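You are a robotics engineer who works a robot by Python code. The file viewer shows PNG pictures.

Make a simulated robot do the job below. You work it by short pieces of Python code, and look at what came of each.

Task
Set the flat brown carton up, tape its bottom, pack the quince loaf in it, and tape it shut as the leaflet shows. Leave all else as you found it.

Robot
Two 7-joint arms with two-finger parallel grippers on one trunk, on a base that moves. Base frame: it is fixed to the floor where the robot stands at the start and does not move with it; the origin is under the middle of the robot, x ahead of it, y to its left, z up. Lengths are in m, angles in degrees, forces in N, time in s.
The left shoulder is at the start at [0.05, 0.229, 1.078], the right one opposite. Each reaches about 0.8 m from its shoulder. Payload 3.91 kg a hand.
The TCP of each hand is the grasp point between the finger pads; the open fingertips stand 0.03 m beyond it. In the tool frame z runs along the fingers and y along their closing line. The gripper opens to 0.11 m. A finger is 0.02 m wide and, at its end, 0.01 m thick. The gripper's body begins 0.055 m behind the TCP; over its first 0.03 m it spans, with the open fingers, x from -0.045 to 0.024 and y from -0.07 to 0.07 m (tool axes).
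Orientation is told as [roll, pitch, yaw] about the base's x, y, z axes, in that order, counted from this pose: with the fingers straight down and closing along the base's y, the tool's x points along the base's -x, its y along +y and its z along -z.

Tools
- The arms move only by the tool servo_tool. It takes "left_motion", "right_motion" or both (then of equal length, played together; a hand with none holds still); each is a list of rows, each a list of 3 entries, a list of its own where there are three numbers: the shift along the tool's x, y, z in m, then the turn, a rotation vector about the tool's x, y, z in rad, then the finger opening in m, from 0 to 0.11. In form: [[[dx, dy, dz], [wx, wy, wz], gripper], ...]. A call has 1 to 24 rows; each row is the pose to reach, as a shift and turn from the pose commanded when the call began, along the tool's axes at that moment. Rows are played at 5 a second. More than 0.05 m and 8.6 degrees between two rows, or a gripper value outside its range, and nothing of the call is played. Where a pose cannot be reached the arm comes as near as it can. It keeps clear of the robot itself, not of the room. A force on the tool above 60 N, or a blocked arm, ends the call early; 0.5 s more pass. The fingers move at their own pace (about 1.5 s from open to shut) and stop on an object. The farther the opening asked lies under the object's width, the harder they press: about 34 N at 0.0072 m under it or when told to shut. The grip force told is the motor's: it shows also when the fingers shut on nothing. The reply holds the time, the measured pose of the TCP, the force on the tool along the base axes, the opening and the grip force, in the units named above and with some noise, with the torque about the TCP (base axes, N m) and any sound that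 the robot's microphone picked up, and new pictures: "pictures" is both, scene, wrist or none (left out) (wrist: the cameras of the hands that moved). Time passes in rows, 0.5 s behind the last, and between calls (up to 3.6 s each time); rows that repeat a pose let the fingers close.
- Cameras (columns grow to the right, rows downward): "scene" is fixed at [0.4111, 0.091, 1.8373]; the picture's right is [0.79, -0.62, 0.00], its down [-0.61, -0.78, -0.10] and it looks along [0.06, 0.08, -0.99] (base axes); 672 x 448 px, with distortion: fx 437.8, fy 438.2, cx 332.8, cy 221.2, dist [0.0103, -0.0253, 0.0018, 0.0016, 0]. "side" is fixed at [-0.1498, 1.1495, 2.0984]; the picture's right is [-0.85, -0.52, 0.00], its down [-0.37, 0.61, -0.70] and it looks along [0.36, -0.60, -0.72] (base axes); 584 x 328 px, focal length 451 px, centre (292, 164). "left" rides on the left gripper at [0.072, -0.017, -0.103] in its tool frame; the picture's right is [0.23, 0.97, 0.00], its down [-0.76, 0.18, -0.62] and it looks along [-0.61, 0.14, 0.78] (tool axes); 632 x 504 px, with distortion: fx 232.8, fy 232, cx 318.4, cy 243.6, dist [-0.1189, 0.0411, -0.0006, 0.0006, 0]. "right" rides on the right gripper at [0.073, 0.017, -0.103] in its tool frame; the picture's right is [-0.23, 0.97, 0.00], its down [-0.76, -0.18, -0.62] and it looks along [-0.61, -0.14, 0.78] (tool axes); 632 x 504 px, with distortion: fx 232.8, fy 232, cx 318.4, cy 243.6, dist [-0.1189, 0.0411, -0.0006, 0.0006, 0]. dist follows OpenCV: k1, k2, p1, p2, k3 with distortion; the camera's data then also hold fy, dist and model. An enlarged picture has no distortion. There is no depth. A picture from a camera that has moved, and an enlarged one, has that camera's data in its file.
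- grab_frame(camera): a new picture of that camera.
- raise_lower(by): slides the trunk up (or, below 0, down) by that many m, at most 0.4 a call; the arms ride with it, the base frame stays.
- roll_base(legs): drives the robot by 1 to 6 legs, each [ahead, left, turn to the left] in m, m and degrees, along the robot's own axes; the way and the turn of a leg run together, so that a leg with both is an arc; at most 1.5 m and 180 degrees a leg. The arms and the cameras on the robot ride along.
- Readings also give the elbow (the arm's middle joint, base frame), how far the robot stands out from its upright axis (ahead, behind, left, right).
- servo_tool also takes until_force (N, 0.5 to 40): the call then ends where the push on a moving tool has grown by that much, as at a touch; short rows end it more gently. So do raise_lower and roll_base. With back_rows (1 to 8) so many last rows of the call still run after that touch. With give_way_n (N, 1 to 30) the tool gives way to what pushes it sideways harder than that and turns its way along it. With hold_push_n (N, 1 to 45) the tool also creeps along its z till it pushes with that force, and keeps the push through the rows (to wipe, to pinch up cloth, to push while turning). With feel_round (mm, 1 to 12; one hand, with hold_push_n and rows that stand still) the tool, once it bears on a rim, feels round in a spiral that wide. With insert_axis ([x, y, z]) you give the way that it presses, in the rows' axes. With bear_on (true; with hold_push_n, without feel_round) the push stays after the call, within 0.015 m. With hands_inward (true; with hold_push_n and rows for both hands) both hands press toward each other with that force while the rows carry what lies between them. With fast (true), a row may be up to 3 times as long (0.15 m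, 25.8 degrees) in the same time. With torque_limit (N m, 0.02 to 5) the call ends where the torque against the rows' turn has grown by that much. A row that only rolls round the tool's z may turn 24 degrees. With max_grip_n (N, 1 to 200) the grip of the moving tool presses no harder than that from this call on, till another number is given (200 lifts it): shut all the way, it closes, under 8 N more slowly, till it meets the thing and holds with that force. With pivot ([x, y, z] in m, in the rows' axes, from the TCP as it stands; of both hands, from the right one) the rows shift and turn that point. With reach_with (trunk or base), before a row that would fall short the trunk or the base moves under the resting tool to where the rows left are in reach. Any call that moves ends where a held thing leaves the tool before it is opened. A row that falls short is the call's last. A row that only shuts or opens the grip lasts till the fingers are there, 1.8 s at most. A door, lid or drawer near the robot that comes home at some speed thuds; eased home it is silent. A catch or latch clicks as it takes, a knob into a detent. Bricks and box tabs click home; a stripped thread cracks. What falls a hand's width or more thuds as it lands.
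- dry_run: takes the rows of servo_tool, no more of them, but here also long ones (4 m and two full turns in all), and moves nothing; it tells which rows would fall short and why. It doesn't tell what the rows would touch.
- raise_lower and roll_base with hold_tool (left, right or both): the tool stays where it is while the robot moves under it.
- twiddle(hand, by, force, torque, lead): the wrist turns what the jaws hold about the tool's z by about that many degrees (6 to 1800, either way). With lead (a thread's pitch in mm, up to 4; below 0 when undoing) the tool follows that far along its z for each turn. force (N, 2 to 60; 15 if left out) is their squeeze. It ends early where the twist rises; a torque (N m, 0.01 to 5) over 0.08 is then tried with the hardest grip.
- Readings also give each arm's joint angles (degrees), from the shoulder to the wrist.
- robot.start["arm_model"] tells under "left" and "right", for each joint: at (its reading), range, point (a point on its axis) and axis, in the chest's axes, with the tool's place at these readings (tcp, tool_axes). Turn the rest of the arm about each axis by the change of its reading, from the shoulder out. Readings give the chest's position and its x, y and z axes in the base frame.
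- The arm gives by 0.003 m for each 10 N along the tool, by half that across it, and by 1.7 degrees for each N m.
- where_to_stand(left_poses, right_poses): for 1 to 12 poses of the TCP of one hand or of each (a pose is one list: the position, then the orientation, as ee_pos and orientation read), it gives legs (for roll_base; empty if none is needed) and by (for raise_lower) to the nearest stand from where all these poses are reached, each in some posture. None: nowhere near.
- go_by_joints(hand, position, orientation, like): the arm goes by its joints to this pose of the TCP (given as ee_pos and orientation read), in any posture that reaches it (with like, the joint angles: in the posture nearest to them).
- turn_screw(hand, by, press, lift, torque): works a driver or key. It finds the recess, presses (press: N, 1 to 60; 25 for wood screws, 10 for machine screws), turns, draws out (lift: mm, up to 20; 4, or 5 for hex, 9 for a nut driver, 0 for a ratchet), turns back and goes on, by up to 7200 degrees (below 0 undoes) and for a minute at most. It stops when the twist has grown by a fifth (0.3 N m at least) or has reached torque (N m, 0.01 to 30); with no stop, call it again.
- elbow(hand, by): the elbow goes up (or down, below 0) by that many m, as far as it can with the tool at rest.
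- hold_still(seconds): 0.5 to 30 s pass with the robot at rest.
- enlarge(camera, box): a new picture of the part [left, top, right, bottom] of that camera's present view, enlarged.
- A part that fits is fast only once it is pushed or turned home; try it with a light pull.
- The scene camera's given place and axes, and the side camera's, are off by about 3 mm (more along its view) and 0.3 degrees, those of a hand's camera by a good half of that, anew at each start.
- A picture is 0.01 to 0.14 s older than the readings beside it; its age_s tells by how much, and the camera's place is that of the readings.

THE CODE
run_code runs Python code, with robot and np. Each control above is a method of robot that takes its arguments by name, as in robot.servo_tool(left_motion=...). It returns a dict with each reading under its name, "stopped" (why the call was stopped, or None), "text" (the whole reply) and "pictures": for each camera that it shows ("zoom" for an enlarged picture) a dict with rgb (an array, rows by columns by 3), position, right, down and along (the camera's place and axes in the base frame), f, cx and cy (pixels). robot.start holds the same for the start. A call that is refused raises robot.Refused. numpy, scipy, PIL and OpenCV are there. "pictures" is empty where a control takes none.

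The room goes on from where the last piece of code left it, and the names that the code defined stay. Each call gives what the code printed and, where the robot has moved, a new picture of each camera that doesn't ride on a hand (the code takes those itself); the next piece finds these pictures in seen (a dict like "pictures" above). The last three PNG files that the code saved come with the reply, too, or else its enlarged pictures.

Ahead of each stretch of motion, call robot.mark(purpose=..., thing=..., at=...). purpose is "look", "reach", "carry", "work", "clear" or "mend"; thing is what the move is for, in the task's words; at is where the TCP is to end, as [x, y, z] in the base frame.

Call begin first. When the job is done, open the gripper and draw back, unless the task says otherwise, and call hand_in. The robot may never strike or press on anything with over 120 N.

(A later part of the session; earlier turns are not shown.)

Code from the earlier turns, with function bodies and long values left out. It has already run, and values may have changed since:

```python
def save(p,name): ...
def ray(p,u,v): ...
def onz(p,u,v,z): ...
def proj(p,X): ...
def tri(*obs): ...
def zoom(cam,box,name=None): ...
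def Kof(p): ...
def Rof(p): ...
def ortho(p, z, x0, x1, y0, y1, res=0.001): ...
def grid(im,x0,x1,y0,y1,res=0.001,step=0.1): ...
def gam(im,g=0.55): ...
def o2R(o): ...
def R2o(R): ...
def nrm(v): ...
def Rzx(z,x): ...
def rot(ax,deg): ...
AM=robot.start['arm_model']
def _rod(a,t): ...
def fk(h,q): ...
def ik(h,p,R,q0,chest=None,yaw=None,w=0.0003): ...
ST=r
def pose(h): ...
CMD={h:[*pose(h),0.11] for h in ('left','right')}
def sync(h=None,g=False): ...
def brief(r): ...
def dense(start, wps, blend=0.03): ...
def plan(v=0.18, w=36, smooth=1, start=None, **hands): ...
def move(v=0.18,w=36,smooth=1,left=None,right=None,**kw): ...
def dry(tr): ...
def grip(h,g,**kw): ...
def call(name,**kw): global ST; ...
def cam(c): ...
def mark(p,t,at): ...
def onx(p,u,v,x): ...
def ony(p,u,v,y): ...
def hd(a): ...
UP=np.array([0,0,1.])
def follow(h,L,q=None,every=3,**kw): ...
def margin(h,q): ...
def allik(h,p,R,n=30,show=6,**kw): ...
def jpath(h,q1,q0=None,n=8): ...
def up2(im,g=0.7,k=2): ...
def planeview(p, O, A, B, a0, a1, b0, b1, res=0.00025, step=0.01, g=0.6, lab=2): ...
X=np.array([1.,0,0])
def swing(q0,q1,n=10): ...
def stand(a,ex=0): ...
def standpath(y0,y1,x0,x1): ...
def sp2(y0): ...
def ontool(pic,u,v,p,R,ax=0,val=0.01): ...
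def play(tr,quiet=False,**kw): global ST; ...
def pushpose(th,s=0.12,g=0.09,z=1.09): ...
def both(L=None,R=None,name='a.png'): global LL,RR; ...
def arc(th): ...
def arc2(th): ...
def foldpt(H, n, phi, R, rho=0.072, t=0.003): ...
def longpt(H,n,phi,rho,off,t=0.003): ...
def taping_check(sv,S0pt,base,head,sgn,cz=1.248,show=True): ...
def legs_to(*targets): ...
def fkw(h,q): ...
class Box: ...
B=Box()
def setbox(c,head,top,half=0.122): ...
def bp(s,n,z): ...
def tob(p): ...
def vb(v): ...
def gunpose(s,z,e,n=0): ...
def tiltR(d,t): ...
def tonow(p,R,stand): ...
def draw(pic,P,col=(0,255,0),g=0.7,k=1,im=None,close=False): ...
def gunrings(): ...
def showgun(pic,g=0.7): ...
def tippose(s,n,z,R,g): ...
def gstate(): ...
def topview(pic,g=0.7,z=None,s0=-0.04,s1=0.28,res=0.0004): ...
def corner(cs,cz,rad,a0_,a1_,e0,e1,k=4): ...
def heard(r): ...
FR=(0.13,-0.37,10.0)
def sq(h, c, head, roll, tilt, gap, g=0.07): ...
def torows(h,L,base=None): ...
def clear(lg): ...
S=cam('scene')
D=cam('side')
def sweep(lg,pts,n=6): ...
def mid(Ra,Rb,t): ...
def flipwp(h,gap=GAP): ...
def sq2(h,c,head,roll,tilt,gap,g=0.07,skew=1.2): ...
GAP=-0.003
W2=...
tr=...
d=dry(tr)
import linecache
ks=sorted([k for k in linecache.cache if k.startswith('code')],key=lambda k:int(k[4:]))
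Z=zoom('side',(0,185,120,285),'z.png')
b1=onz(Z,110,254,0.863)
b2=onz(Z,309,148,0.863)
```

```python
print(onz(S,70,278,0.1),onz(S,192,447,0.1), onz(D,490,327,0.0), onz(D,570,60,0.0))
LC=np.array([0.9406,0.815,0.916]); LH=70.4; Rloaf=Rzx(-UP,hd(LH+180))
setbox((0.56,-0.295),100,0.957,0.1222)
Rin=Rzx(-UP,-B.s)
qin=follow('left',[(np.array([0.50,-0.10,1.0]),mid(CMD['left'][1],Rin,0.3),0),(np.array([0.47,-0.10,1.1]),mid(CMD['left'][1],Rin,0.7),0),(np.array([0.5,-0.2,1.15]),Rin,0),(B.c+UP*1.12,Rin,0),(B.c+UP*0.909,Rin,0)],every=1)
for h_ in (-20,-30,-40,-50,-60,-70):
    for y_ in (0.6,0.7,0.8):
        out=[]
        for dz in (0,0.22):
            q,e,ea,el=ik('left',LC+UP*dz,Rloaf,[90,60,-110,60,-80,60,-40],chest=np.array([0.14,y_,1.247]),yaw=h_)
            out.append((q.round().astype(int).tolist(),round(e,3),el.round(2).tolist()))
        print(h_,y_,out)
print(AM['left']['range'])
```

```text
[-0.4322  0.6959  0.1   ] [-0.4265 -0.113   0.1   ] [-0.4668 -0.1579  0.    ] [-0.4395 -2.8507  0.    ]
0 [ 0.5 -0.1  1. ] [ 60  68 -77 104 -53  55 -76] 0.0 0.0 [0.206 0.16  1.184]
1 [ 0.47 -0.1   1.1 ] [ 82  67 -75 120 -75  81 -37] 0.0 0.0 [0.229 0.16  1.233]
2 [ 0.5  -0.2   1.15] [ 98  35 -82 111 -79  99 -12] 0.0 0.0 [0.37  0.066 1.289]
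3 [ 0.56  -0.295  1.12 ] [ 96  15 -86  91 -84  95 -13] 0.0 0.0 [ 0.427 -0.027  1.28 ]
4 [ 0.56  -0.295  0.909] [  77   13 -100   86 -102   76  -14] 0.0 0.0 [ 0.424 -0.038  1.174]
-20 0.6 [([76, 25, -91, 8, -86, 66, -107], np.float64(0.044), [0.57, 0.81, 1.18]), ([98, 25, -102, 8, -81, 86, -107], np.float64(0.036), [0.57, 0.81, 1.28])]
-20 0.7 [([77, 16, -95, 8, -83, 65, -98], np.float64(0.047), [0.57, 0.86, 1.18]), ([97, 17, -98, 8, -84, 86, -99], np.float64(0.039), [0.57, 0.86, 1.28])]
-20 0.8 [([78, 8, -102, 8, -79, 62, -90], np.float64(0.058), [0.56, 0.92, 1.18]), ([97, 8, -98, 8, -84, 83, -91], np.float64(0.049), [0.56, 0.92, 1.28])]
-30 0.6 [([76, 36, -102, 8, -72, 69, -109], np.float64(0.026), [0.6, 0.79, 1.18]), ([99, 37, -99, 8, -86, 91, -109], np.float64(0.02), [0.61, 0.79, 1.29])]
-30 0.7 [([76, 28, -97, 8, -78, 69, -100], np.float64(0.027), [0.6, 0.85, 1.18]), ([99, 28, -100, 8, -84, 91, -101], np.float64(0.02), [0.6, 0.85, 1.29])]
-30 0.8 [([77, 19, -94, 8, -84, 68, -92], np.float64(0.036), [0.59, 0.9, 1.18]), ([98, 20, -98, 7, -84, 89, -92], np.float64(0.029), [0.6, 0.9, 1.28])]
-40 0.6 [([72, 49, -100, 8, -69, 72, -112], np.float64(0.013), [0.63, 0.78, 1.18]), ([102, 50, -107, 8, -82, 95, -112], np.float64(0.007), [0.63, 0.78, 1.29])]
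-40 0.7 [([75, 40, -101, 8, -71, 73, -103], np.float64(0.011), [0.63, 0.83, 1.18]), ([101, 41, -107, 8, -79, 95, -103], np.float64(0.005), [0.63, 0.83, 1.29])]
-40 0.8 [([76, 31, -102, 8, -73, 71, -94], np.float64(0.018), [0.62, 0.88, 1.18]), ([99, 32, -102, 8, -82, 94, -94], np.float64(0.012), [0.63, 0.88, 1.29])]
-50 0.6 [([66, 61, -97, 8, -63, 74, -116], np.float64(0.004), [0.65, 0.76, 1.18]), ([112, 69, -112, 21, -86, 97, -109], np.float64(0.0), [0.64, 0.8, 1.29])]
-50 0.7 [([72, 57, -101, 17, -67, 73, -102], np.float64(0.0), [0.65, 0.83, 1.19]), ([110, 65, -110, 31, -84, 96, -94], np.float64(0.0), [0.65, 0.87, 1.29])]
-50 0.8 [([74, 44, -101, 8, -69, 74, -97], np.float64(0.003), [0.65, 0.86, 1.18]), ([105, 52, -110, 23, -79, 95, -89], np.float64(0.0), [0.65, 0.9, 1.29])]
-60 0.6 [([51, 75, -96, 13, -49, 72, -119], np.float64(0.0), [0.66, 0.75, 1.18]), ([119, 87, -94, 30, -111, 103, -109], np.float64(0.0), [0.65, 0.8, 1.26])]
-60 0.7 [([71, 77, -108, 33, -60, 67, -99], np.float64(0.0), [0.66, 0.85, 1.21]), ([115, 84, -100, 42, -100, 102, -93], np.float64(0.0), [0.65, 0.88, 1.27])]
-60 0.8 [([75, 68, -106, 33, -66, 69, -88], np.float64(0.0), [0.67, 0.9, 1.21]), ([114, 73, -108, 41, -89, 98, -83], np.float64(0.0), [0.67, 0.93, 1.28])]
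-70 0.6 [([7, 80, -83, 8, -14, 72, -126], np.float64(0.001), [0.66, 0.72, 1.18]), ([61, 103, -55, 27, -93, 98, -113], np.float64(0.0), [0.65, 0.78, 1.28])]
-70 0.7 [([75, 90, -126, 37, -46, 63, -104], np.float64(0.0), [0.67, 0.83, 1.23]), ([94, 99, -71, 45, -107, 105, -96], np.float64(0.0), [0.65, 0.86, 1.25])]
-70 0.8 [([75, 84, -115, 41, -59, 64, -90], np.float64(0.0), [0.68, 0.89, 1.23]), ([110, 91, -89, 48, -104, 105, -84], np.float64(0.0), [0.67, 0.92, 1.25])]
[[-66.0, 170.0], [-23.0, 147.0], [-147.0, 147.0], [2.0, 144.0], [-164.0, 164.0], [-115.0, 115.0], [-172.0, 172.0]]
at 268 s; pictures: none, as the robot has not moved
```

```python
SL=(0.135,0.77,-62)
pLt,RLt=tonow(np.array([0.80,0.79,1.21]),Rloaf,SL); print(pLt,R2o(RLt))
RsR=tiltR(B.s,25); RsL=tiltR(-B.s,25)
pRt=bp(-0.06,0,1.11)
lg=legs_to((0.04,0.15,-27),SL); print(lg,clear(lg))
for P,h,q in sweep(lg,[pRt,pLt,np.array(ST['right_elbow'])],n=5): print('  ',P[:2].round(3),round(h),q[0].round(3),q[1].round(3),q[2].round(3))
pl,Rl=CMD['left'][:2]; pr,Rr=CMD['right'][:2]
wl=[(pl+B.s*0.004-UP*0.001,Rl,0.07,0.3),(pl+B.s*0.03+UP*0.01,Rl,0.07),(np.array([0.45,-0.05,1.06]),mid(Rl,RLt,0.4),0.08),(np.array([0.37,0.1,1.17]),mid(Rl,RLt,0.72),0.085),(pLt,RLt,0.09)]
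wr=[(pr-B.s*0.004-UP*0.001,Rr,0.07,0.3),(pr-B.s*0.025+UP*0.01,Rr,0.07),(bp(-0.06,0,1.02),mid(Rr,RsR,0.4),0.07),(bp(-0.06,0,1.075),mid(Rr,RsR,0.72),0.07),(pRt,RsR,0.07)]
tr=plan(0.22,40,1,left=wl,right=wr); d=dry(tr); follow('left',tr['left']); follow('right',tr['right'])
```

```text
[0.3169 0.2674 1.21  ] [  0.       0.     142.1468]
[[-0.16819521655747272, 0.5124286278330069, -36.5], [-0.3725707888808623, 0.5167995543798808, -35.0]] 0.315
   [ 0.083 -0.275] 2 [ 0.531 -0.434  1.11 ] [0.353 0.337 1.21 ] [ 0.253 -0.695  1.035]
   [ 0.052 -0.171] -5 [ 0.476 -0.387  1.11 ] [0.397 0.4   1.21 ] [ 0.167 -0.61   1.035]
   [ 0.034 -0.065] -12 [ 0.428 -0.332  1.11 ] [0.45  0.458 1.21 ] [ 0.093 -0.515  1.035]
   [0.03  0.043] -20 [ 0.387 -0.273  1.11 ] [0.509 0.509 1.21 ] [ 0.031 -0.411  1.035]
   [0.04 0.15] -27 [ 0.353 -0.208  1.11 ] [0.574 0.552 1.21 ] [-0.017 -0.3    1.035]
   [0.028 0.277] -34 [ 0.296 -0.117  1.11 ] [0.607 0.611 1.21 ] [-0.083 -0.163  1.035]
   [0.032 0.404] -41 [ 0.25  -0.019  1.11 ] [0.647 0.665 1.21 ] [-0.132 -0.019  1.035]
   [0.051 0.53 ] -48 [0.216 0.083 1.11 ] [0.694 0.714 1.21 ] [-0.163  0.13   1.035]
   [0.086 0.653] -55 [0.194 0.189 1.11 ] [0.746 0.757 1.21 ] [-0.175  0.282  1.035]
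   [0.135 0.77 ] -62 [0.186 0.297 1.11 ] [0.803 0.793 1.21 ] [-0.17   0.434  1.035]
17 rows; every row is in reach
0 [ 0.534 -0.146  0.936] [  46   53  -74   84  -29   56 -106] 0.0 0.0 [0.245 0.121 1.109]
3 [ 0.508 -0.099  0.977] [ 50  66 -75  96 -34  53 -94] 0.0 0.0 [0.203 0.155 1.16 ]
6 [ 0.454 -0.053  1.054] [ 63  85 -73 117 -55  55 -56] 0.0 0.0 [0.13  0.174 1.23 ]
9 [0.405 0.034 1.122] [ 70  97 -64 118 -59  76 -45] 0.0 0.0 [0.07  0.166 1.262]
12 [0.36  0.133 1.178] [ 73 101 -55 108 -65  99 -43] 0.0 0.0 [0.049 0.16  1.271]
15 [0.323 0.248 1.205] [ 72  98 -47  91 -84 114 -53] 0.0 0.0 [0.062 0.164 1.269]
16 [0.317 0.267 1.21 ] [ 62  99 -39  88 -87 114 -56] 0.0 0.0 [0.063 0.164 1.277]
0 [ 0.586 -0.444  0.936] [ 22  42 -34  85 -59  67 -90] 0.0 0.0 [ 0.351 -0.765  1.031]
3 [ 0.59  -0.47   0.966] [ 24  48 -33  91 -60  68 -83] 0.0 0.0 [ 0.355 -0.789  1.056]
6 [ 0.592 -0.474  1.016] [ 34  54 -37 100 -70  70 -66] 0.0 0.0 [ 0.375 -0.806  1.094]
9 [ 0.592 -0.474  1.051] [ 43  54 -40 105 -77  76 -54] 0.0 0.0 [ 0.396 -0.805  1.118]
12 [ 0.592 -0.474  1.082] [ 52  53 -43 107 -81  85 -45] 0.0 0.0 [ 0.419 -0.795  1.137]
15 [ 0.592 -0.474  1.106] [ 61  50 -46 108 -85  94 -38] 0.0 0.0 [ 0.442 -0.779  1.156]
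16 [ 0.592 -0.474  1.11 ] [ 62  49 -47 108 -86  96 -37] 0.0 0.0 [ 0.446 -0.776  1.159]
at 268 s; pictures: scene, side
```

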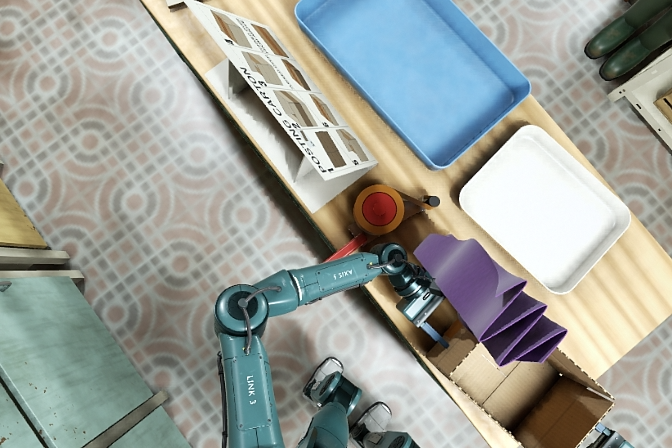

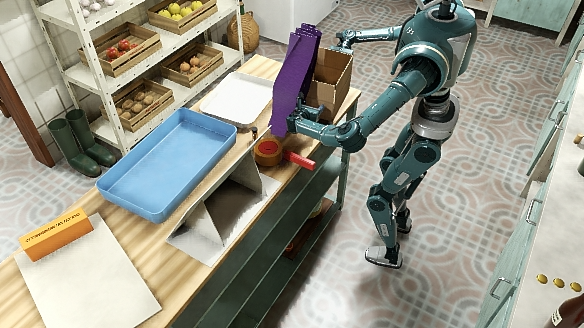

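```python
pLt=pLt+[0,0.02,0.02]; RLt=rot(X,13)@RLt; print(RLt[:,2])
wl=[(pl+B.s*0.004-UP*0.001,Rl,0.07,0.3),(pl+B.s*0.03+UP*0.01,Rl,0.07),(np.array([0.45,-0.05,1.06]),mid(Rl,RLt,0.35),0.08),(np.array([0.37,0.1,1.17]),mid(Rl,RLt,0.68),0.085),(pLt,RLt,0.09)]
tr=plan(0.22,41,1,left=wl,right=wr); d=dry(tr)
if 'every row' in d['text']:
    mark('clear','carton',pLt)
    r=play(tr); both()
```

```text
[ 0.      0.225  -0.9744]
17 rows; every row is in reach
t 271.5 stopped: None
  left [0.3163, 0.2869, 1.2303] [-10.3, -8.0, 143.4] F [-0.5, 0.5, -0.3]  T [0.04, 0.0, 0.0] w 0.0892 g 0.0 q [74, 97, -44, 92, -100, 116, -57] el [0.0654, 0.162, 1.2672]
  right [0.5901, -0.4732, 1.1096] [0.1, 25.0, -80.0] F [-0.1, 0.8, -0.7]  T [0.01, -0.01, 0.02] w 0.0692 g 0.1 q [62, 50, -47, 108, -85, 95, -37] el [0.4472, -0.7809, 1.1631]
  base [0.1268, -0.3731, 9.5] chest [0.1274, -0.3705, 1.2472]
  >> left joints allow a turn about the tool's z of: [110.0, -220.0]
  >> right joints allow a turn about the tool's z of: [210.0, -130.0]
  >> stops so far: 1
at 271 s; pictures: scene, side, a.png
```

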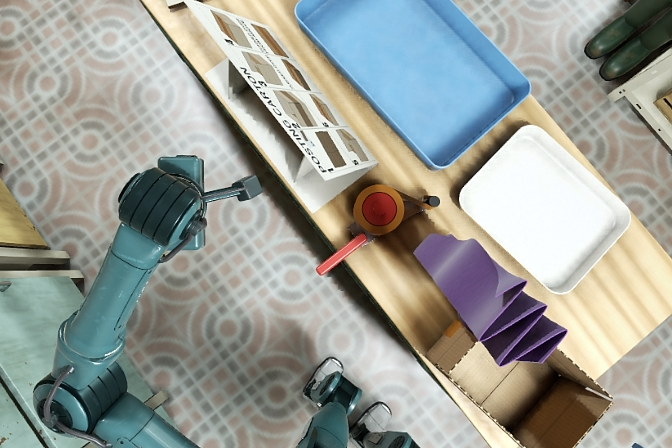

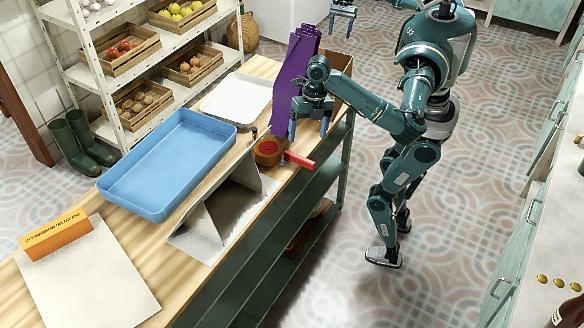

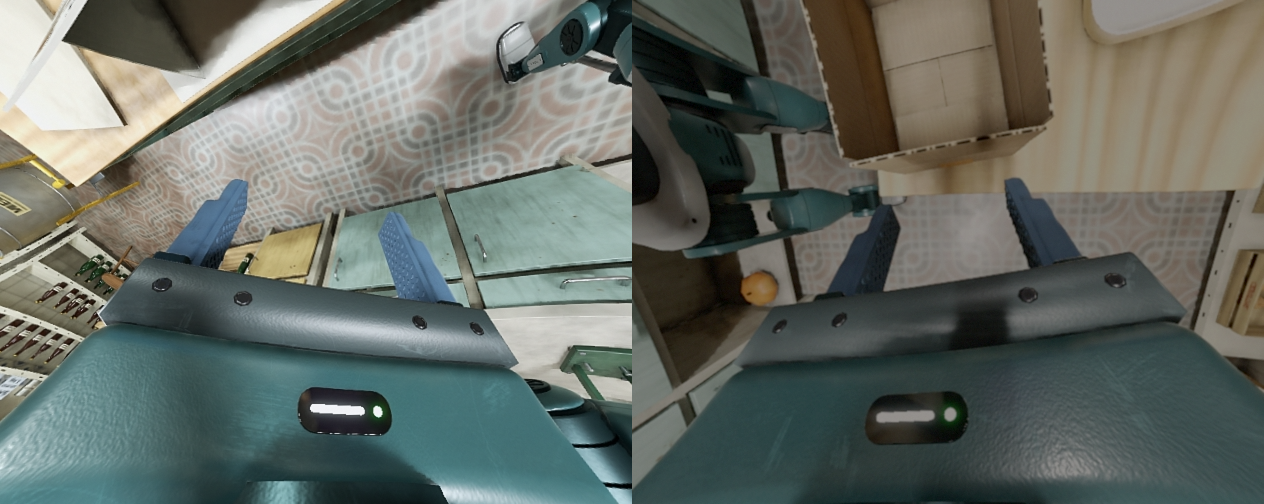

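```python
Rtop=RR; Stop=zoom('scene',(410,290,630,448))
save(np.vstack([topview(RR,0.6,1.039,res=0.0005),topview(Stop,0.8,1.039,res=0.0005)]),'c.png')
mark('reach','quince loaf',LC)
r=call('roll_base',legs=legs_to((0.04,0.15,-27),SL)); both()
```

```text
t 281.4 stopped: None
  left [0.8146, 0.7959, 1.2301] [-10.4, -8.1, 71.9] F [-0.4, -0.3, 0.5]  T [-0.02, 0.01, 0.01] w 0.0892 g 0.1 q [74, 97, -44, 92, -101, 116, -57] el [0.6208, 0.9935, 1.267]
  right [0.1807, 0.2951, 1.1101] [0.1, 25.0, -151.5] F [0.8, 1.0, -0.9]  T [0.0, -0.02, -0.04] w 0.0692 g 0.0 q [62, 50, -47, 108, -85, 95, -37] el [-0.1544, 0.3362, 1.1601]
  base [0.138, 0.7676, -61.7] chest [0.1327, 0.7672, 1.2476]
  >> stops so far: 1
at 281 s; pictures: scene, side, c.png, a.png
```

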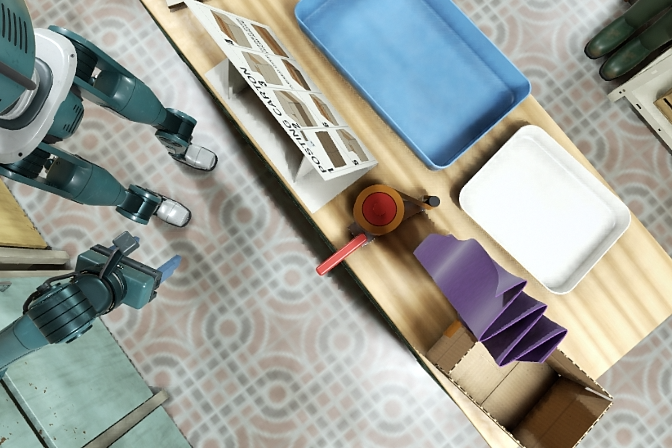

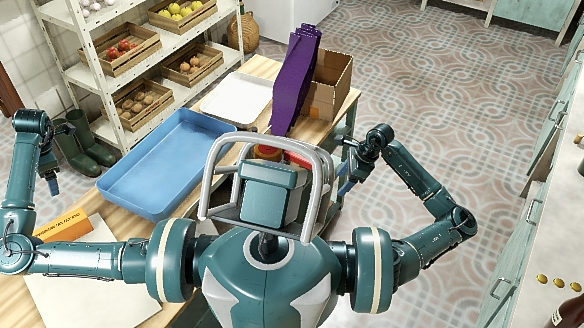

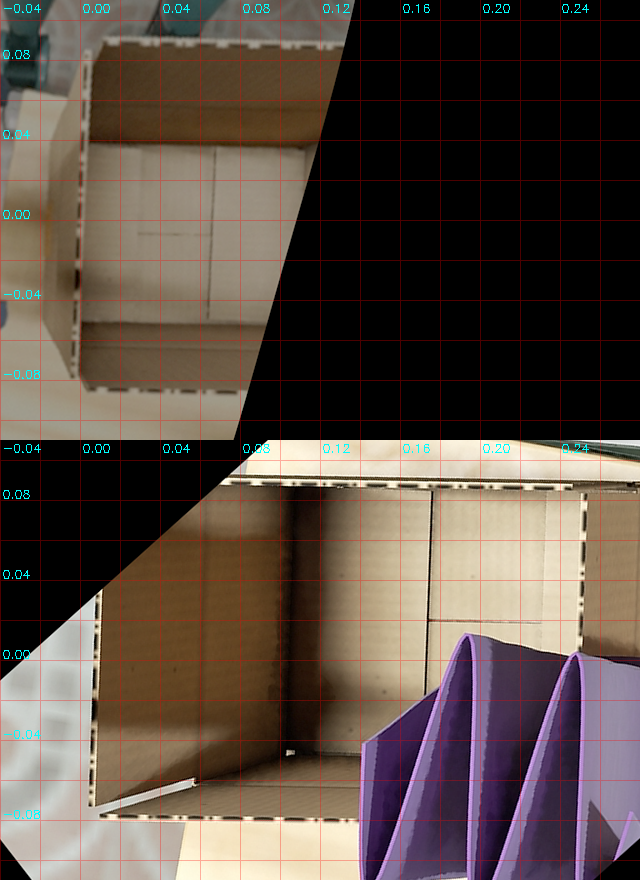

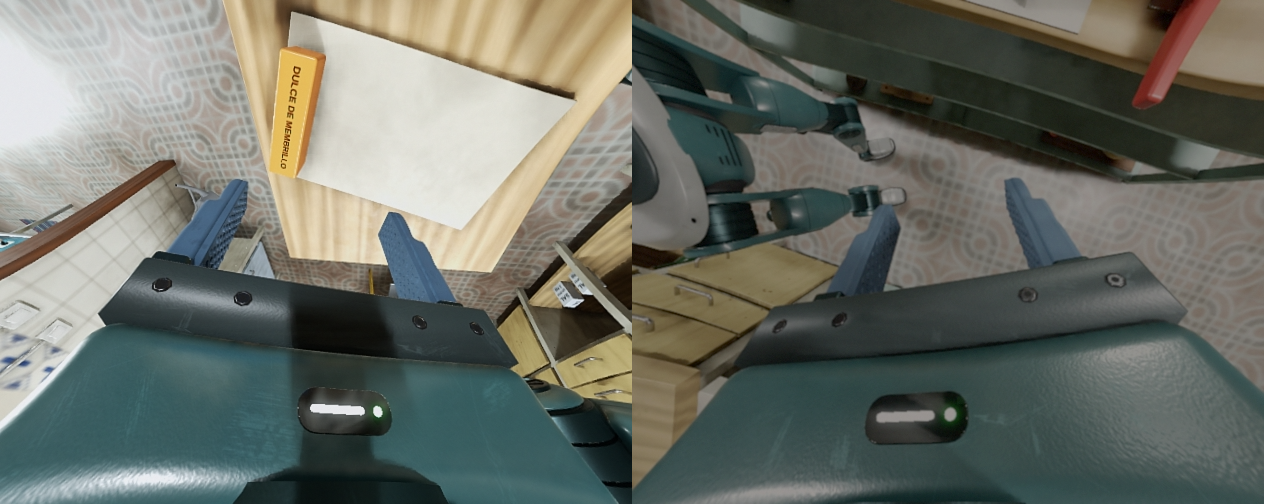

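```python
ZL=zoom('left',(205,35,395,187)); 
a=planeview(ZL,[LC[0],LC[1],0.933],hd(LH),hd(LH+90),-0.13,0.13,-0.06,0.06,res=0.00025,step=0.01,g=1)
save(a,'a.png'); save(ZL,'b.png')
```

```text
at 281 s; pictures: a.png, b.png
```

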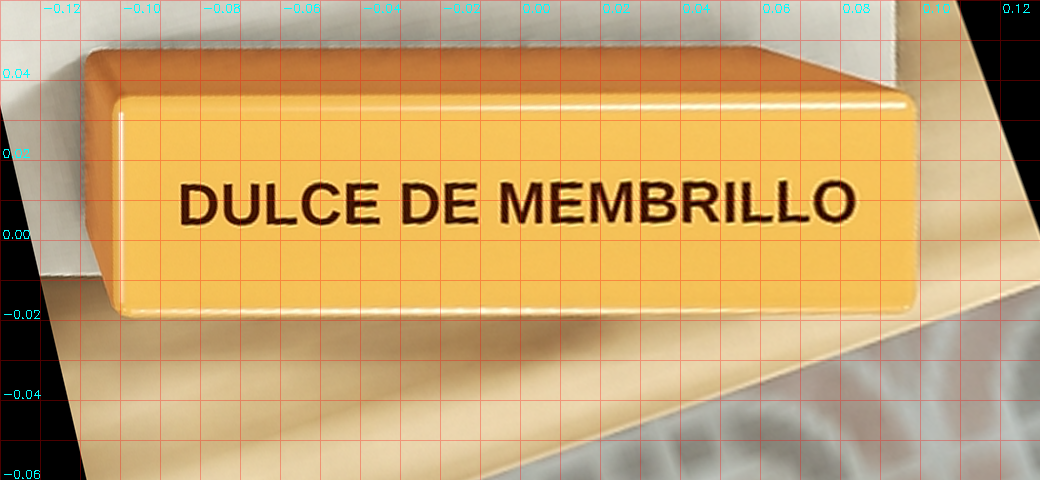

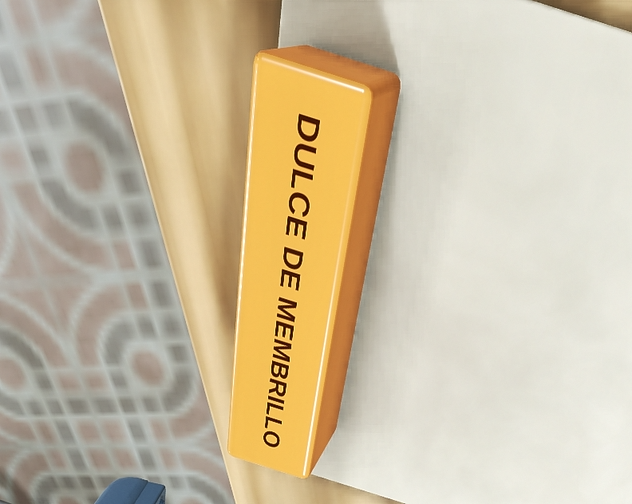

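```python
LC=LC-0.0015*hd(LH)+0.009*hd(LH+90); LH=70.7; Rloaf=Rzx(-UP,hd(LH+180)); print(LC)
TRV=(CMD['left'][0].copy(),CMD['left'][1].copy())
mark('reach','quince loaf',LC)
tr=plan(0.2,38,1,left=[(LC+[-0.03,0,0.16],Rloaf,0.085),(LC+UP*0.07,Rloaf,0.085),(LC,Rloaf,0.085,0.6)]); d=dry(tr)
if 'every row' in d['text']:
    r=play(tr); both()
```

```text
[0.9316 0.8166 0.916 ]
11 rows; every row is in reach
t 284.0 stopped: None
  left [0.931, 0.8161, 0.917] [0.1, 0.2, 70.6] F [-0.4, -0.6, 0.2]  T [0.01, -0.02, 0.0] w 0.0865 g 0.0 q [49, 75, -65, 38, -84, 74, -89] el [0.6529, 0.9005, 1.1904]
  right [0.1807, 0.295, 1.11] [0.1, 25.0, -151.5] F [-0.1, -0.5, -0.4]  T [-0.02, -0.01, 0.02] w 0.0692 g 0.0 q [62, 50, -47, 108, -85, 95, -37] el [-0.1544, 0.3362, 1.1601]
  base [0.1381, 0.7677, -61.7] chest [0.1327, 0.7671, 1.2476]
  >> left joints allow a turn about the tool's z of: [80.0, -260.0]
  >> stops so far: 1
at 284 s; pictures: scene, side, a.png
```

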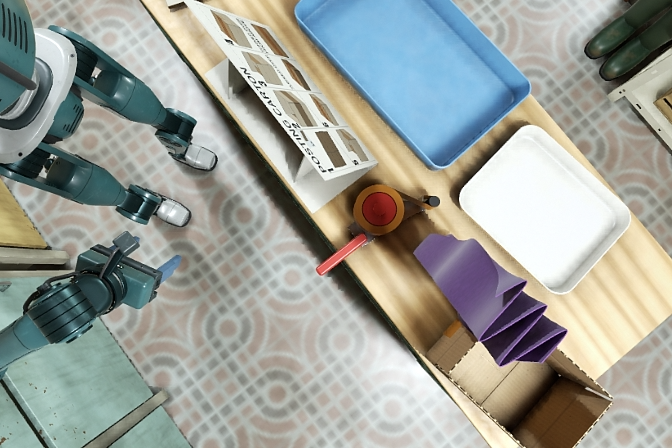

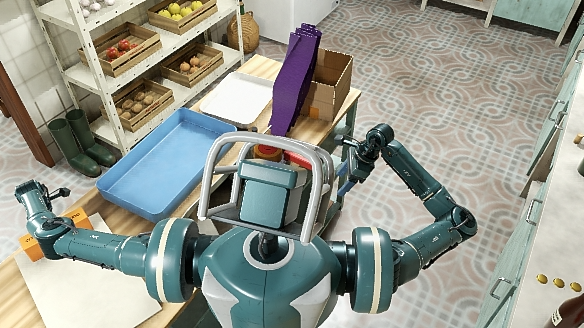

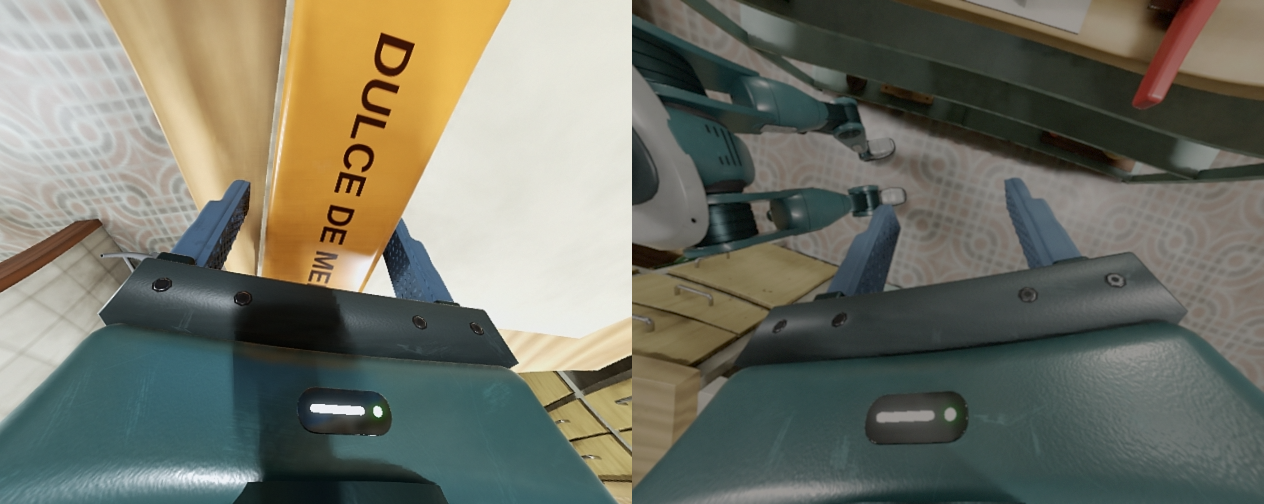

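```python
a=planeview(LL,[LC[0],LC[1],0.933],hd(LH),hd(LH+90),-0.13,0.13,-0.06,0.06,res=0.00025,step=0.01,g=1); save(a,'a.png')
```

```text
at 284 s; pictures: a.png
```

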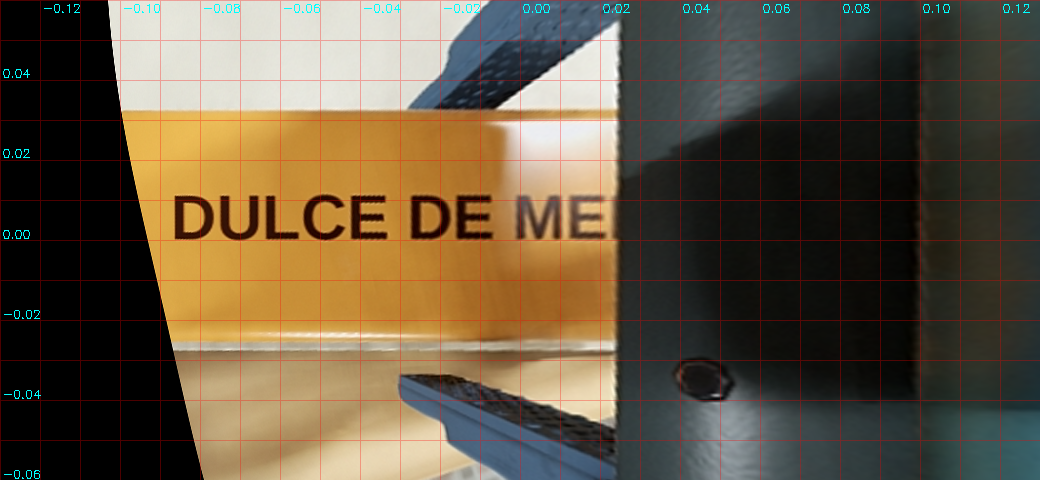

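```python
LC2=LC+0.002*hd(LH+90)-0.001*hd(LH)
r=play({'left':[(LC2,Rloaf,0.07),(LC2,Rloaf,0.0)]},max_grip_n=26)
if 0.048<r['left_width']<0.06:
    mark('carry','quince loaf',B.c+UP*0.909)
    r=move(0.18,36,1,left=[(LC2+UP*0.025,Rloaf,0.0,0.5),(LC2+[-0.03,0,0.15],Rloaf,0.0),(TRV[0]+[0.01,0,-0.005],TRV[1],0.0)])
both()
```

```text
t 285.4 stopped: None
  left [0.9284, 0.8166, 0.917] [0.0, 0.2, 70.7] F [0.8, -1.0, 0.2]  T [-0.06, -0.03, -0.04] w 0.0561 g 23.8 q [48, 76, -65, 39, -84, 73, -88] el [0.6544, 0.9043, 1.1908]
  right [0.1808, 0.295, 1.11] [0.1, 25.0, -151.5] F [-0.7, 0.2, -0.3]  T [-0.03, -0.01, 0.01] w 0.0692 g 0.1 q [62, 50, -47, 108, -85, 95, -37] el [-0.1544, 0.3362, 1.1601]
  base [0.1381, 0.7677, -61.7] chest [0.1327, 0.7671, 1.2476]
  >> left joints allow a turn about the tool's z of: [80.0, -260.0]
  >> stops so far: 1
t 289.0 stopped: None
  left [0.8233, 0.795, 1.2252] [-9.9, -8.1, 71.8] F [0.7, 0.2, -10.2]  T [0.03, 0.02, 0.05] w 0.0561 g 23.6 q [70, 97, -42, 90, -101, 115, -58] el [0.6252, 0.9895, 1.2659]
  right [0.1824, 0.2955, 1.1092] [-0.1, 25.0, -151.6] F [0.5, 0.3, 0.7]  T [0.01, -0.01, 0.01] w 0.0692 g 0.0 q [62, 50, -47, 108, -85, 95, -37] el [-0.1544, 0.3362, 1.1601]
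  base [0.1381, 0.7677, -61.7] chest [0.1327, 0.7661, 1.2466]
  >> left joints allow a turn about the tool's z of: [110.0, -230.0]
  >> stops so far: 1
at 289 s; pictures: scene, side, a.png
```

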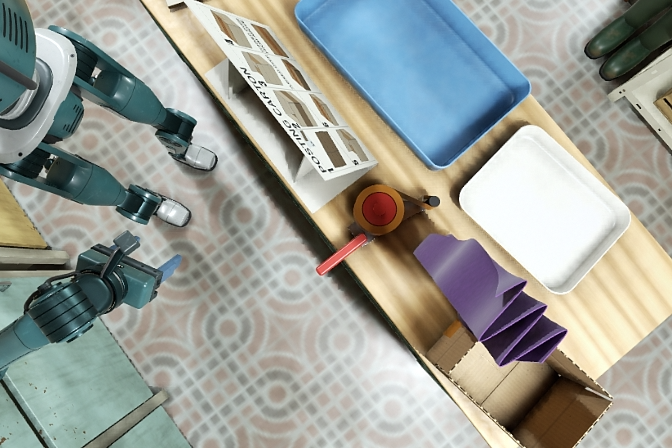

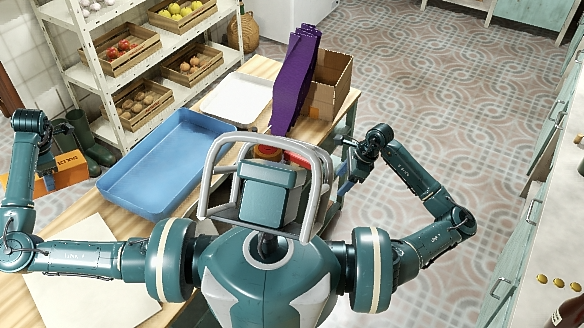

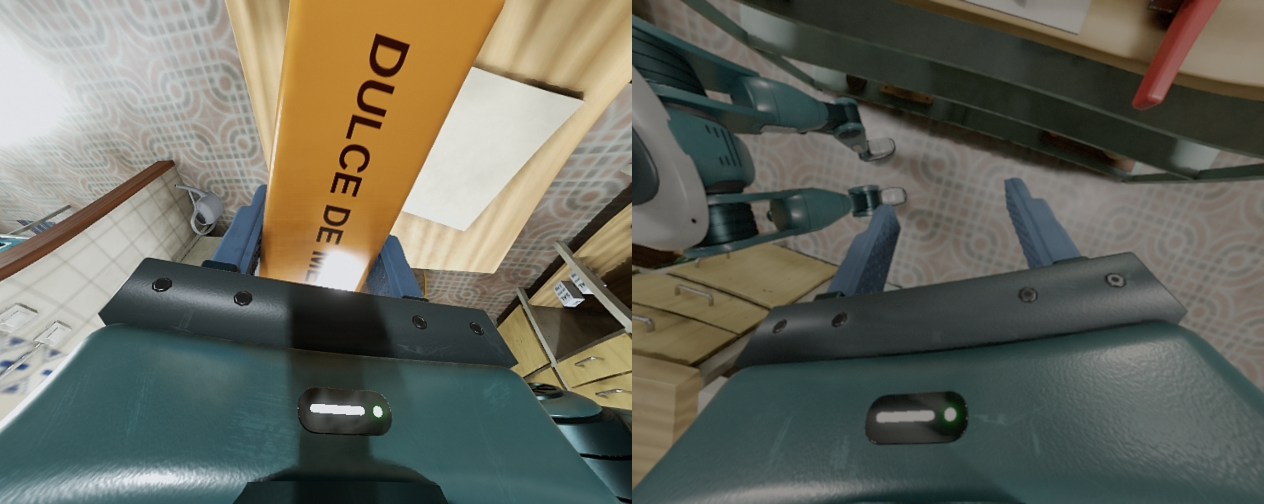

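```python
lg=legs_to((0.04,0.15,-27),FR); print(clear(lg))
r=call('roll_base',legs=lg); both()
```

```text
0.317
t 298.8 stopped: None
  left [0.316, 0.2927, 1.2256] [-10.0, -8.1, 144.1] F [-0.4, 0.2, -11.5]  T [-0.04, 0.04, 0.0] w 0.0561 g 23.4 q [71, 96, -42, 90, -101, 115, -58] el [0.0655, 0.1613, 1.2674]
  right [0.5963, -0.4717, 1.1085] [0.0, 24.9, -79.3] F [0.4, -0.1, 0.6]  T [0.0, 0.02, 0.02] w 0.0692 g 0.1 q [62, 50, -47, 108, -85, 95, -37] el [0.454, -0.7769, 1.1608]
  base [0.1364, -0.3769, 10.1] chest [0.1322, -0.3733, 1.2475]
  >> stops so far: 1
at 299 s; pictures: scene, side, a.png
```

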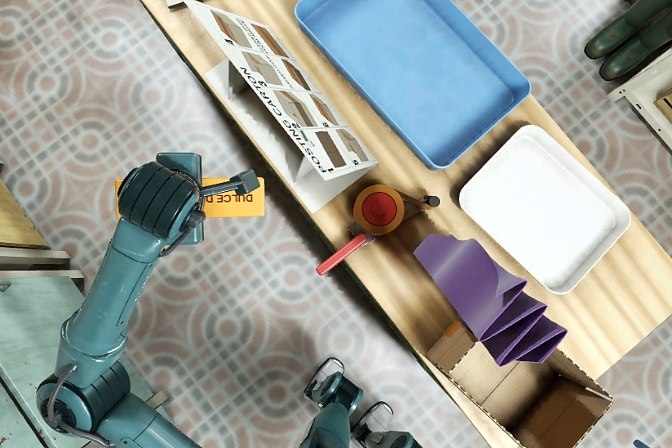

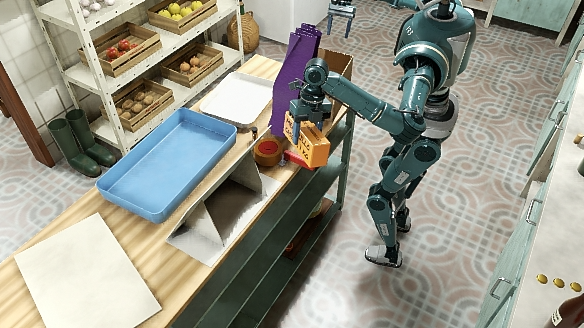

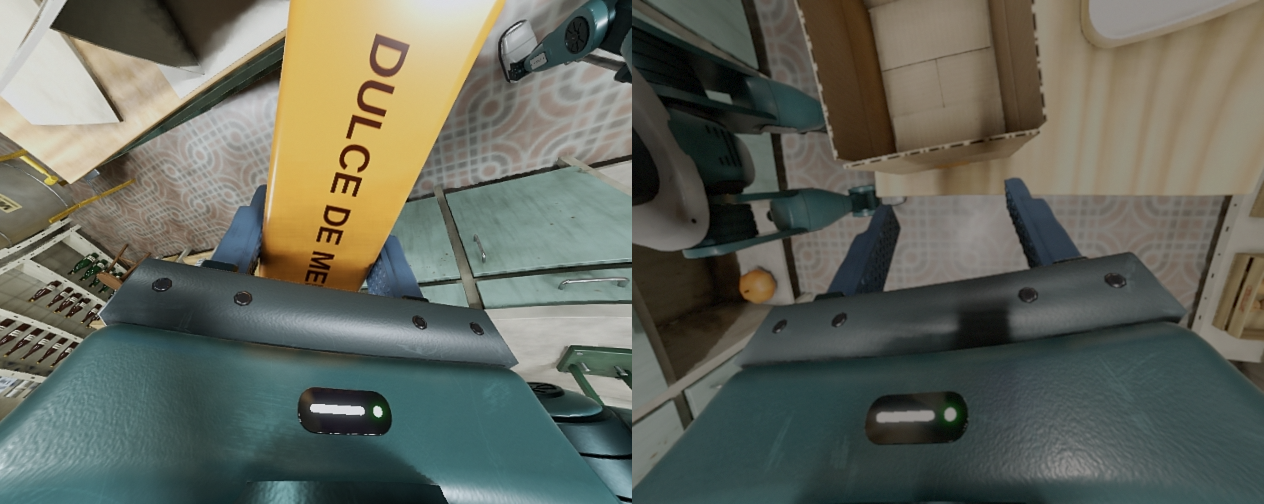

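```python
setbox(bp(0.121,0.001,0),99.3,0.957,0.1222); print(B.c)
Rin=Rzx(-UP,-B.s); RsR=tiltR(B.s,25); RsL=tiltR(-B.s,25)
Rl=CMD['left'][1]
wl=[(np.array([0.40,-0.03,1.17]),mid(Rl,Rin,0.75),0),(np.array([0.455,-0.24,1.135]),Rin,0),(B.c+[-0.02,0,1.125],Rin,0),(B.c+UP*1.108,Rin,0,0.4)]
tr=plan(0.22,36,1,left=wl); d=dry(tr)
if 'every row' in d['text']:
    r=play(tr); both(); save(zoom('side',(270,10,390,130)),'b.png')
```

```text
[ 0.5592 -0.2964  0.    ]
18 rows; left hand would fall short: row 13, 14, 15, 16, 17, 18 (row 13: joint 1, 2 at its end (1 is at the shoulder); short by 0.004 m and 0.0 degrees; another posture of the arm reaches the last pose; with reach_with the robot looks for a place from which the rows are in reach)
at 299 s; pictures: scene, side
```

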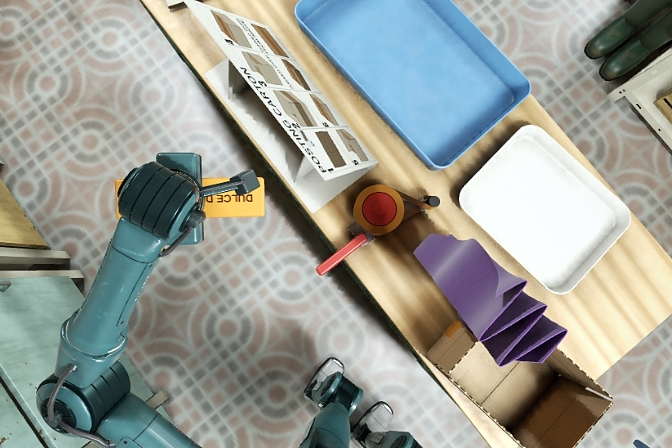

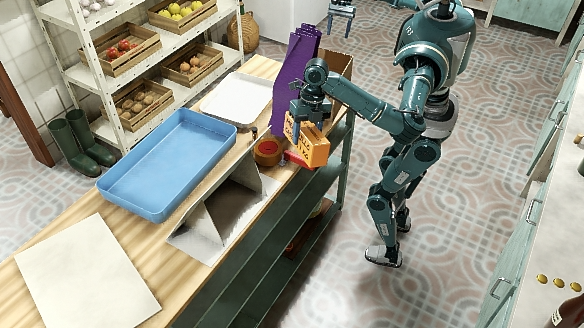

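```python
follow('left',tr['left'],every=2)
for P in ([0.44,-0.17,1.15],[0.50,-0.28,1.14],B.c+UP*1.13):
    q,e,ea,el=ik('left',np.array(P),Rin,[90,35,-78,111,-82,99,-15]); print(P,q.round(),e); jpath('left',q)
```

```text
0 [0.321 0.272 1.222] [ 67  98 -40  95 -98 114 -55] 0.0 0.0 [0.064 0.161 1.272]
2 [0.343 0.188 1.208] [ 67  97 -41 109 -89 114 -46] 0.0 0.0 [0.068 0.163 1.27 ]
4 [0.365 0.104 1.193] [ 21 101   0 120 -78 104 -38] 0.0001 0.0 [0.082 0.16  1.308]
6 [0.387 0.02  1.179] [ -3 115  18 127 -66  87 -34] 0.0 0.0 [0.116 0.139 1.383]
8 [ 0.409 -0.064  1.164] [-19 130  31 130 -59  73 -30] 0.0 0.0 [0.178 0.104 1.437]
10 [ 0.431 -0.148  1.15 ] [-29 145  42 128 -53  63 -24] 0.0 0.0 [0.248 0.05  1.468]
12 [ 0.455 -0.231  1.136] [-65 146  80 122 -70  82  -6] 0.0053 1.4 [0.351 0.06  1.357]
14 [ 0.521 -0.284  1.127] [-65 146  76 116 -72  70 -13] 0.0465 12.0 [0.352 0.06  1.356]
16 [ 0.554 -0.296  1.112] [-65 146  72 114 -73  64 -16] 0.0633 15.6 [0.352 0.061 1.354]
17 [ 0.559 -0.296  1.108] [-65 146  72 113 -74  63 -17] 0.0654 16.0 [0.352 0.061 1.354]
[0.44, -0.17, 1.15] [ 94.  44. -75. 125. -77. 103.  -8.] 4.734072798193686e-06
0.0 [0.315 0.293 1.226] z [-0.01  0.22 -0.98] wrist [0.317 0.251 1.412] el [0.068 0.163 1.268]
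0.12 [0.373 0.246 1.206] z [ 0.04  0.17 -0.98] wrist [0.365 0.214 1.393] el [0.101 0.169 1.256]
0.25 [0.421 0.19  1.192] z [ 0.08  0.12 -0.99] wrist [0.405 0.167 1.38 ] el [0.136 0.172 1.247]
0.38 [0.457 0.127 1.182] z [ 0.1   0.07 -0.99] wrist [0.437 0.114 1.371] el [0.171 0.17  1.242]
0.5 [0.479 0.061 1.175] z [ 0.11  0.02 -0.99] wrist [0.459 0.056 1.364] el [0.206 0.164 1.241]
0.62 [ 0.488 -0.006  1.17 ] z [ 0.1  -0.01 -1.  ] wrist [ 0.47  -0.003  1.359] el [0.241 0.155 1.243]
0.75 [ 0.483 -0.068  1.165] z [ 0.07 -0.03 -1.  ] wrist [ 0.47  -0.063  1.354] el [0.275 0.141 1.249]
0.88 [ 0.467 -0.124  1.158] z [ 0.04 -0.03 -1.  ] wrist [ 0.459 -0.119  1.348] el [0.306 0.123 1.258]
1.0 [ 0.44 -0.17  1.15] z [-0. -0. -1.] wrist [ 0.44 -0.17  1.34] el [0.334 0.102 1.269]
[0.5, -0.28, 1.14] [ 94.  20. -79. 107. -83. 100.  -4.] 3.6951885538566003e-06
0.0 [0.315 0.293 1.226] z [-0.01  0.22 -0.98] wrist [0.317 0.251 1.412] el [0.068 0.163 1.268]
0.12 [0.39  0.245 1.198] z [ 0.04  0.15 -0.99] wrist [0.381 0.216 1.386] el [0.116 0.171 1.251]
0.25 [0.454 0.181 1.179] z [ 0.08  0.08 -0.99] wrist [0.439 0.166 1.368] el [0.167 0.17  1.24 ]
0.38 [0.504 0.106 1.168] z [ 0.09  0.02 -1.  ] wrist [0.486 0.103 1.357] el [0.218 0.161 1.234]
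0.5 [0.537 0.025 1.162] z [ 0.09 -0.03 -1.  ] wrist [0.52  0.03  1.351] el [0.267 0.144 1.233]
0.62 [ 0.553 -0.06   1.158] z [ 0.08 -0.06 -1.  ] wrist [ 0.538 -0.049  1.347] el [0.313 0.118 1.238]
0.75 [ 0.55  -0.141  1.155] z [ 0.05 -0.06 -1.  ] wrist [ 0.54  -0.129  1.344] el [0.354 0.086 1.247]
0.88 [ 0.532 -0.216  1.149] z [ 0.02 -0.04 -1.  ] wrist [ 0.527 -0.207  1.339] el [0.388 0.047 1.259]
1.0 [ 0.5  -0.28  1.14] z [-0. -0. -1.] wrist [ 0.5  -0.28  1.33] el [0.415 0.003 1.273]
[ 0.5592 -0.2964  1.13  ] [ 94.  14. -81.  92. -86.  99. -13.] 7.813371577389061e-06
0.0 [0.315 0.293 1.226] z [-0.01  0.22 -0.98] wrist [0.317 0.251 1.412] el [0.068 0.163 1.268]
0.12 [0.393 0.25  1.195] z [ 0.04  0.14 -0.99] wrist [0.385 0.224 1.383] el [0.121 0.171 1.25 ]
0.25 [0.462 0.19  1.172] z [ 0.07  0.06 -1.  ] wrist [0.449 0.178 1.362] el [0.176 0.169 1.237]
0.38 [0.519 0.117 1.158] z [ 0.07  0.   -1.  ] wrist [0.505 0.117 1.348] el [0.231 0.158 1.231]
0.5 [0.56  0.036 1.15 ] z [ 0.07 -0.04 -1.  ] wrist [0.548 0.044 1.34 ] el [0.283 0.136 1.23 ]
0.62 [ 0.585 -0.051  1.146] z [ 0.05 -0.07 -1.  ] wrist [ 0.575 -0.038  1.335] el [0.331 0.105 1.234]
0.75 [ 0.592 -0.138  1.143] z [ 0.03 -0.07 -1.  ] wrist [ 0.587 -0.125  1.332] el [0.373 0.067 1.243]
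0.88 [ 0.583 -0.221  1.138] z [ 0.01 -0.05 -1.  ] wrist [ 0.581 -0.212  1.328] el [0.406 0.021 1.255]
1.0 [ 0.559 -0.296  1.13 ] z [-0. -0. -1.] wrist [ 0.559 -0.296  1.32 ] el [ 0.43  -0.03   1.269]
at 299 s; pictures: none, as the robot has not moved
```

```python
cands={
'a':[(np.array([0.41,0.16,1.17]),mid(Rl,Rin,0.5),0),(np.array([0.44,-0.03,1.14]),mid(Rl,Rin,0.9),0),(np.array([0.465,-0.23,1.125]),Rin,0),(B.c+[-0.02,0,1.12],Rin,0),(B.c+UP*1.108,Rin,0,0.4)],
'b':[(np.array([0.39,0.18,1.12]),mid(Rl,Rin,0.5),0),(np.array([0.43,0.02,1.09]),mid(Rl,Rin,0.9),0),(np.array([0.44,-0.08,1.12]),Rin,0),(np.array([0.465,-0.23,1.125]),Rin,0),(B.c+[-0.02,0,1.12],Rin,0),(B.c+UP*1.108,Rin,0,0.4)]}
for k,wl in cands.items():
    tr=plan(0.22,36,1,left=wl); d=dry(tr); follow('left',tr['left'],every=3)
```

```text
19 rows; every row is in reach
0 [0.327 0.276 1.219] [ 68  96 -41  93 -99 114 -57] 0.0 0.0 [0.071 0.163 1.268]
3 [0.396 0.179 1.178] [ 66  87 -43 104 -94 113 -51] 0.0 0.0 [0.118 0.171 1.247]
6 [0.426 0.061 1.154] [ 68  76 -46 117 -88 114 -40] 0.0 0.0 [0.174 0.169 1.225]
9 [ 0.444 -0.062  1.138] [ 73  58 -53 124 -86 114 -24] 0.0 0.0 [0.263 0.143 1.207]
12 [ 0.46  -0.187  1.128] [ 77  35 -61 122 -88 114  -6] 0.0 0.0 [0.364 0.071 1.198]
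15 [ 0.526 -0.284  1.121] [ 81  15 -68 101 -95 111  -8] 0.0 0.0 [ 0.424 -0.022  1.206]
18 [ 0.559 -0.296  1.108] [ 81  12 -70  92 -98 108 -13] 0.0 0.0 [ 0.431 -0.04   1.207]
19 rows; every row is in reach
0 [0.325 0.278 1.212] [ 70  97 -44  93 -99 112 -57] 0.0 0.0 [0.066 0.162 1.269]
3 [0.382 0.192 1.132] [ 65  94 -52 107 -92 101 -54] 0.0 0.0 [0.084 0.166 1.26 ]
6 [0.417 0.073 1.1  ] [ 64  82 -54 119 -91 101 -46] 0.0 0.0 [0.139 0.171 1.233]
9 [ 0.437 -0.051  1.111] [ 70  63 -55 126 -88 109 -30] 0.0 0.0 [0.239 0.152 1.204]
12 [ 0.456 -0.179  1.123] [ 77  38 -62 123 -88 113  -8] 0.0 0.0 [0.355 0.079 1.197]
15 [ 0.524 -0.282  1.121] [ 81  16 -68 102 -95 110  -7] 0.0 0.0 [ 0.423 -0.018  1.208]
18 [ 0.559 -0.296  1.108] [ 82  12 -71  92 -98 108 -13] 0.0 0.0 [ 0.431 -0.039  1.208]
at 299 s; pictures: scene, side
```

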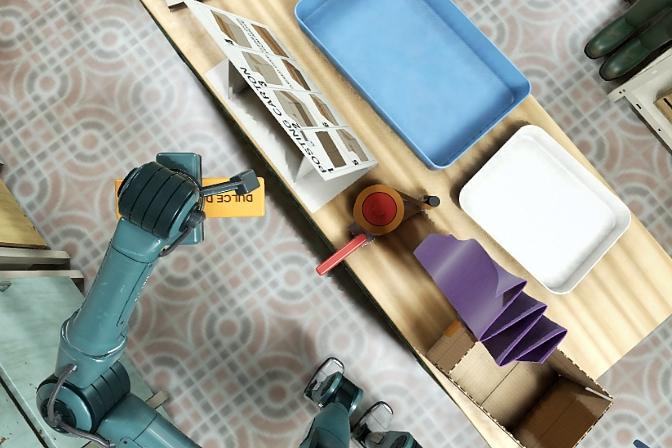

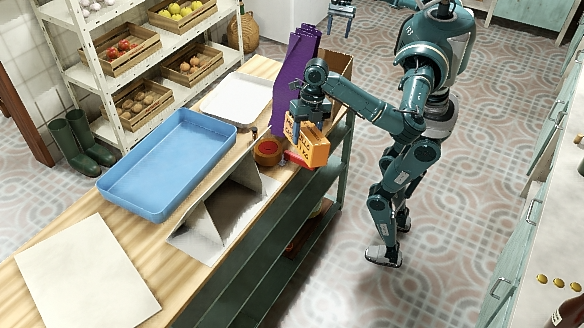

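```python
r=play(plan(0.22,36,1,left=cands['a'])); both(); save(zoom('side',(270,10,390,130)),'b.png')
```

```text
t 303.6 stopped: None
  left [0.5586, -0.296, 1.11] [0.0, -0.2, 99.3] F [-0.1, -0.6, -9.5]  T [0.05, -0.02, -0.01] w 0.0561 g 22.9 q [91, 14, -82, 93, -89, 99, -12] el [0.4292, -0.0267, 1.2561]
  right [0.5961, -0.4725, 1.1083] [-0.1, 25.0, -79.2] F [0.4, -0.2, 0.8]  T [0.01, -0.01, -0.02] w 0.0692 g 0.0 q [62, 50, -47, 108, -85, 95, -37] el [0.454, -0.7769, 1.1608]
  base [0.1364, -0.3771, 10.1] chest [0.1325, -0.3764, 1.2469]
  >> left joints allow a turn about the tool's z of: [160.0, -180.0]
  >> stops so far: 1
at 304 s; pictures: scene, side, a.png, b.png
```

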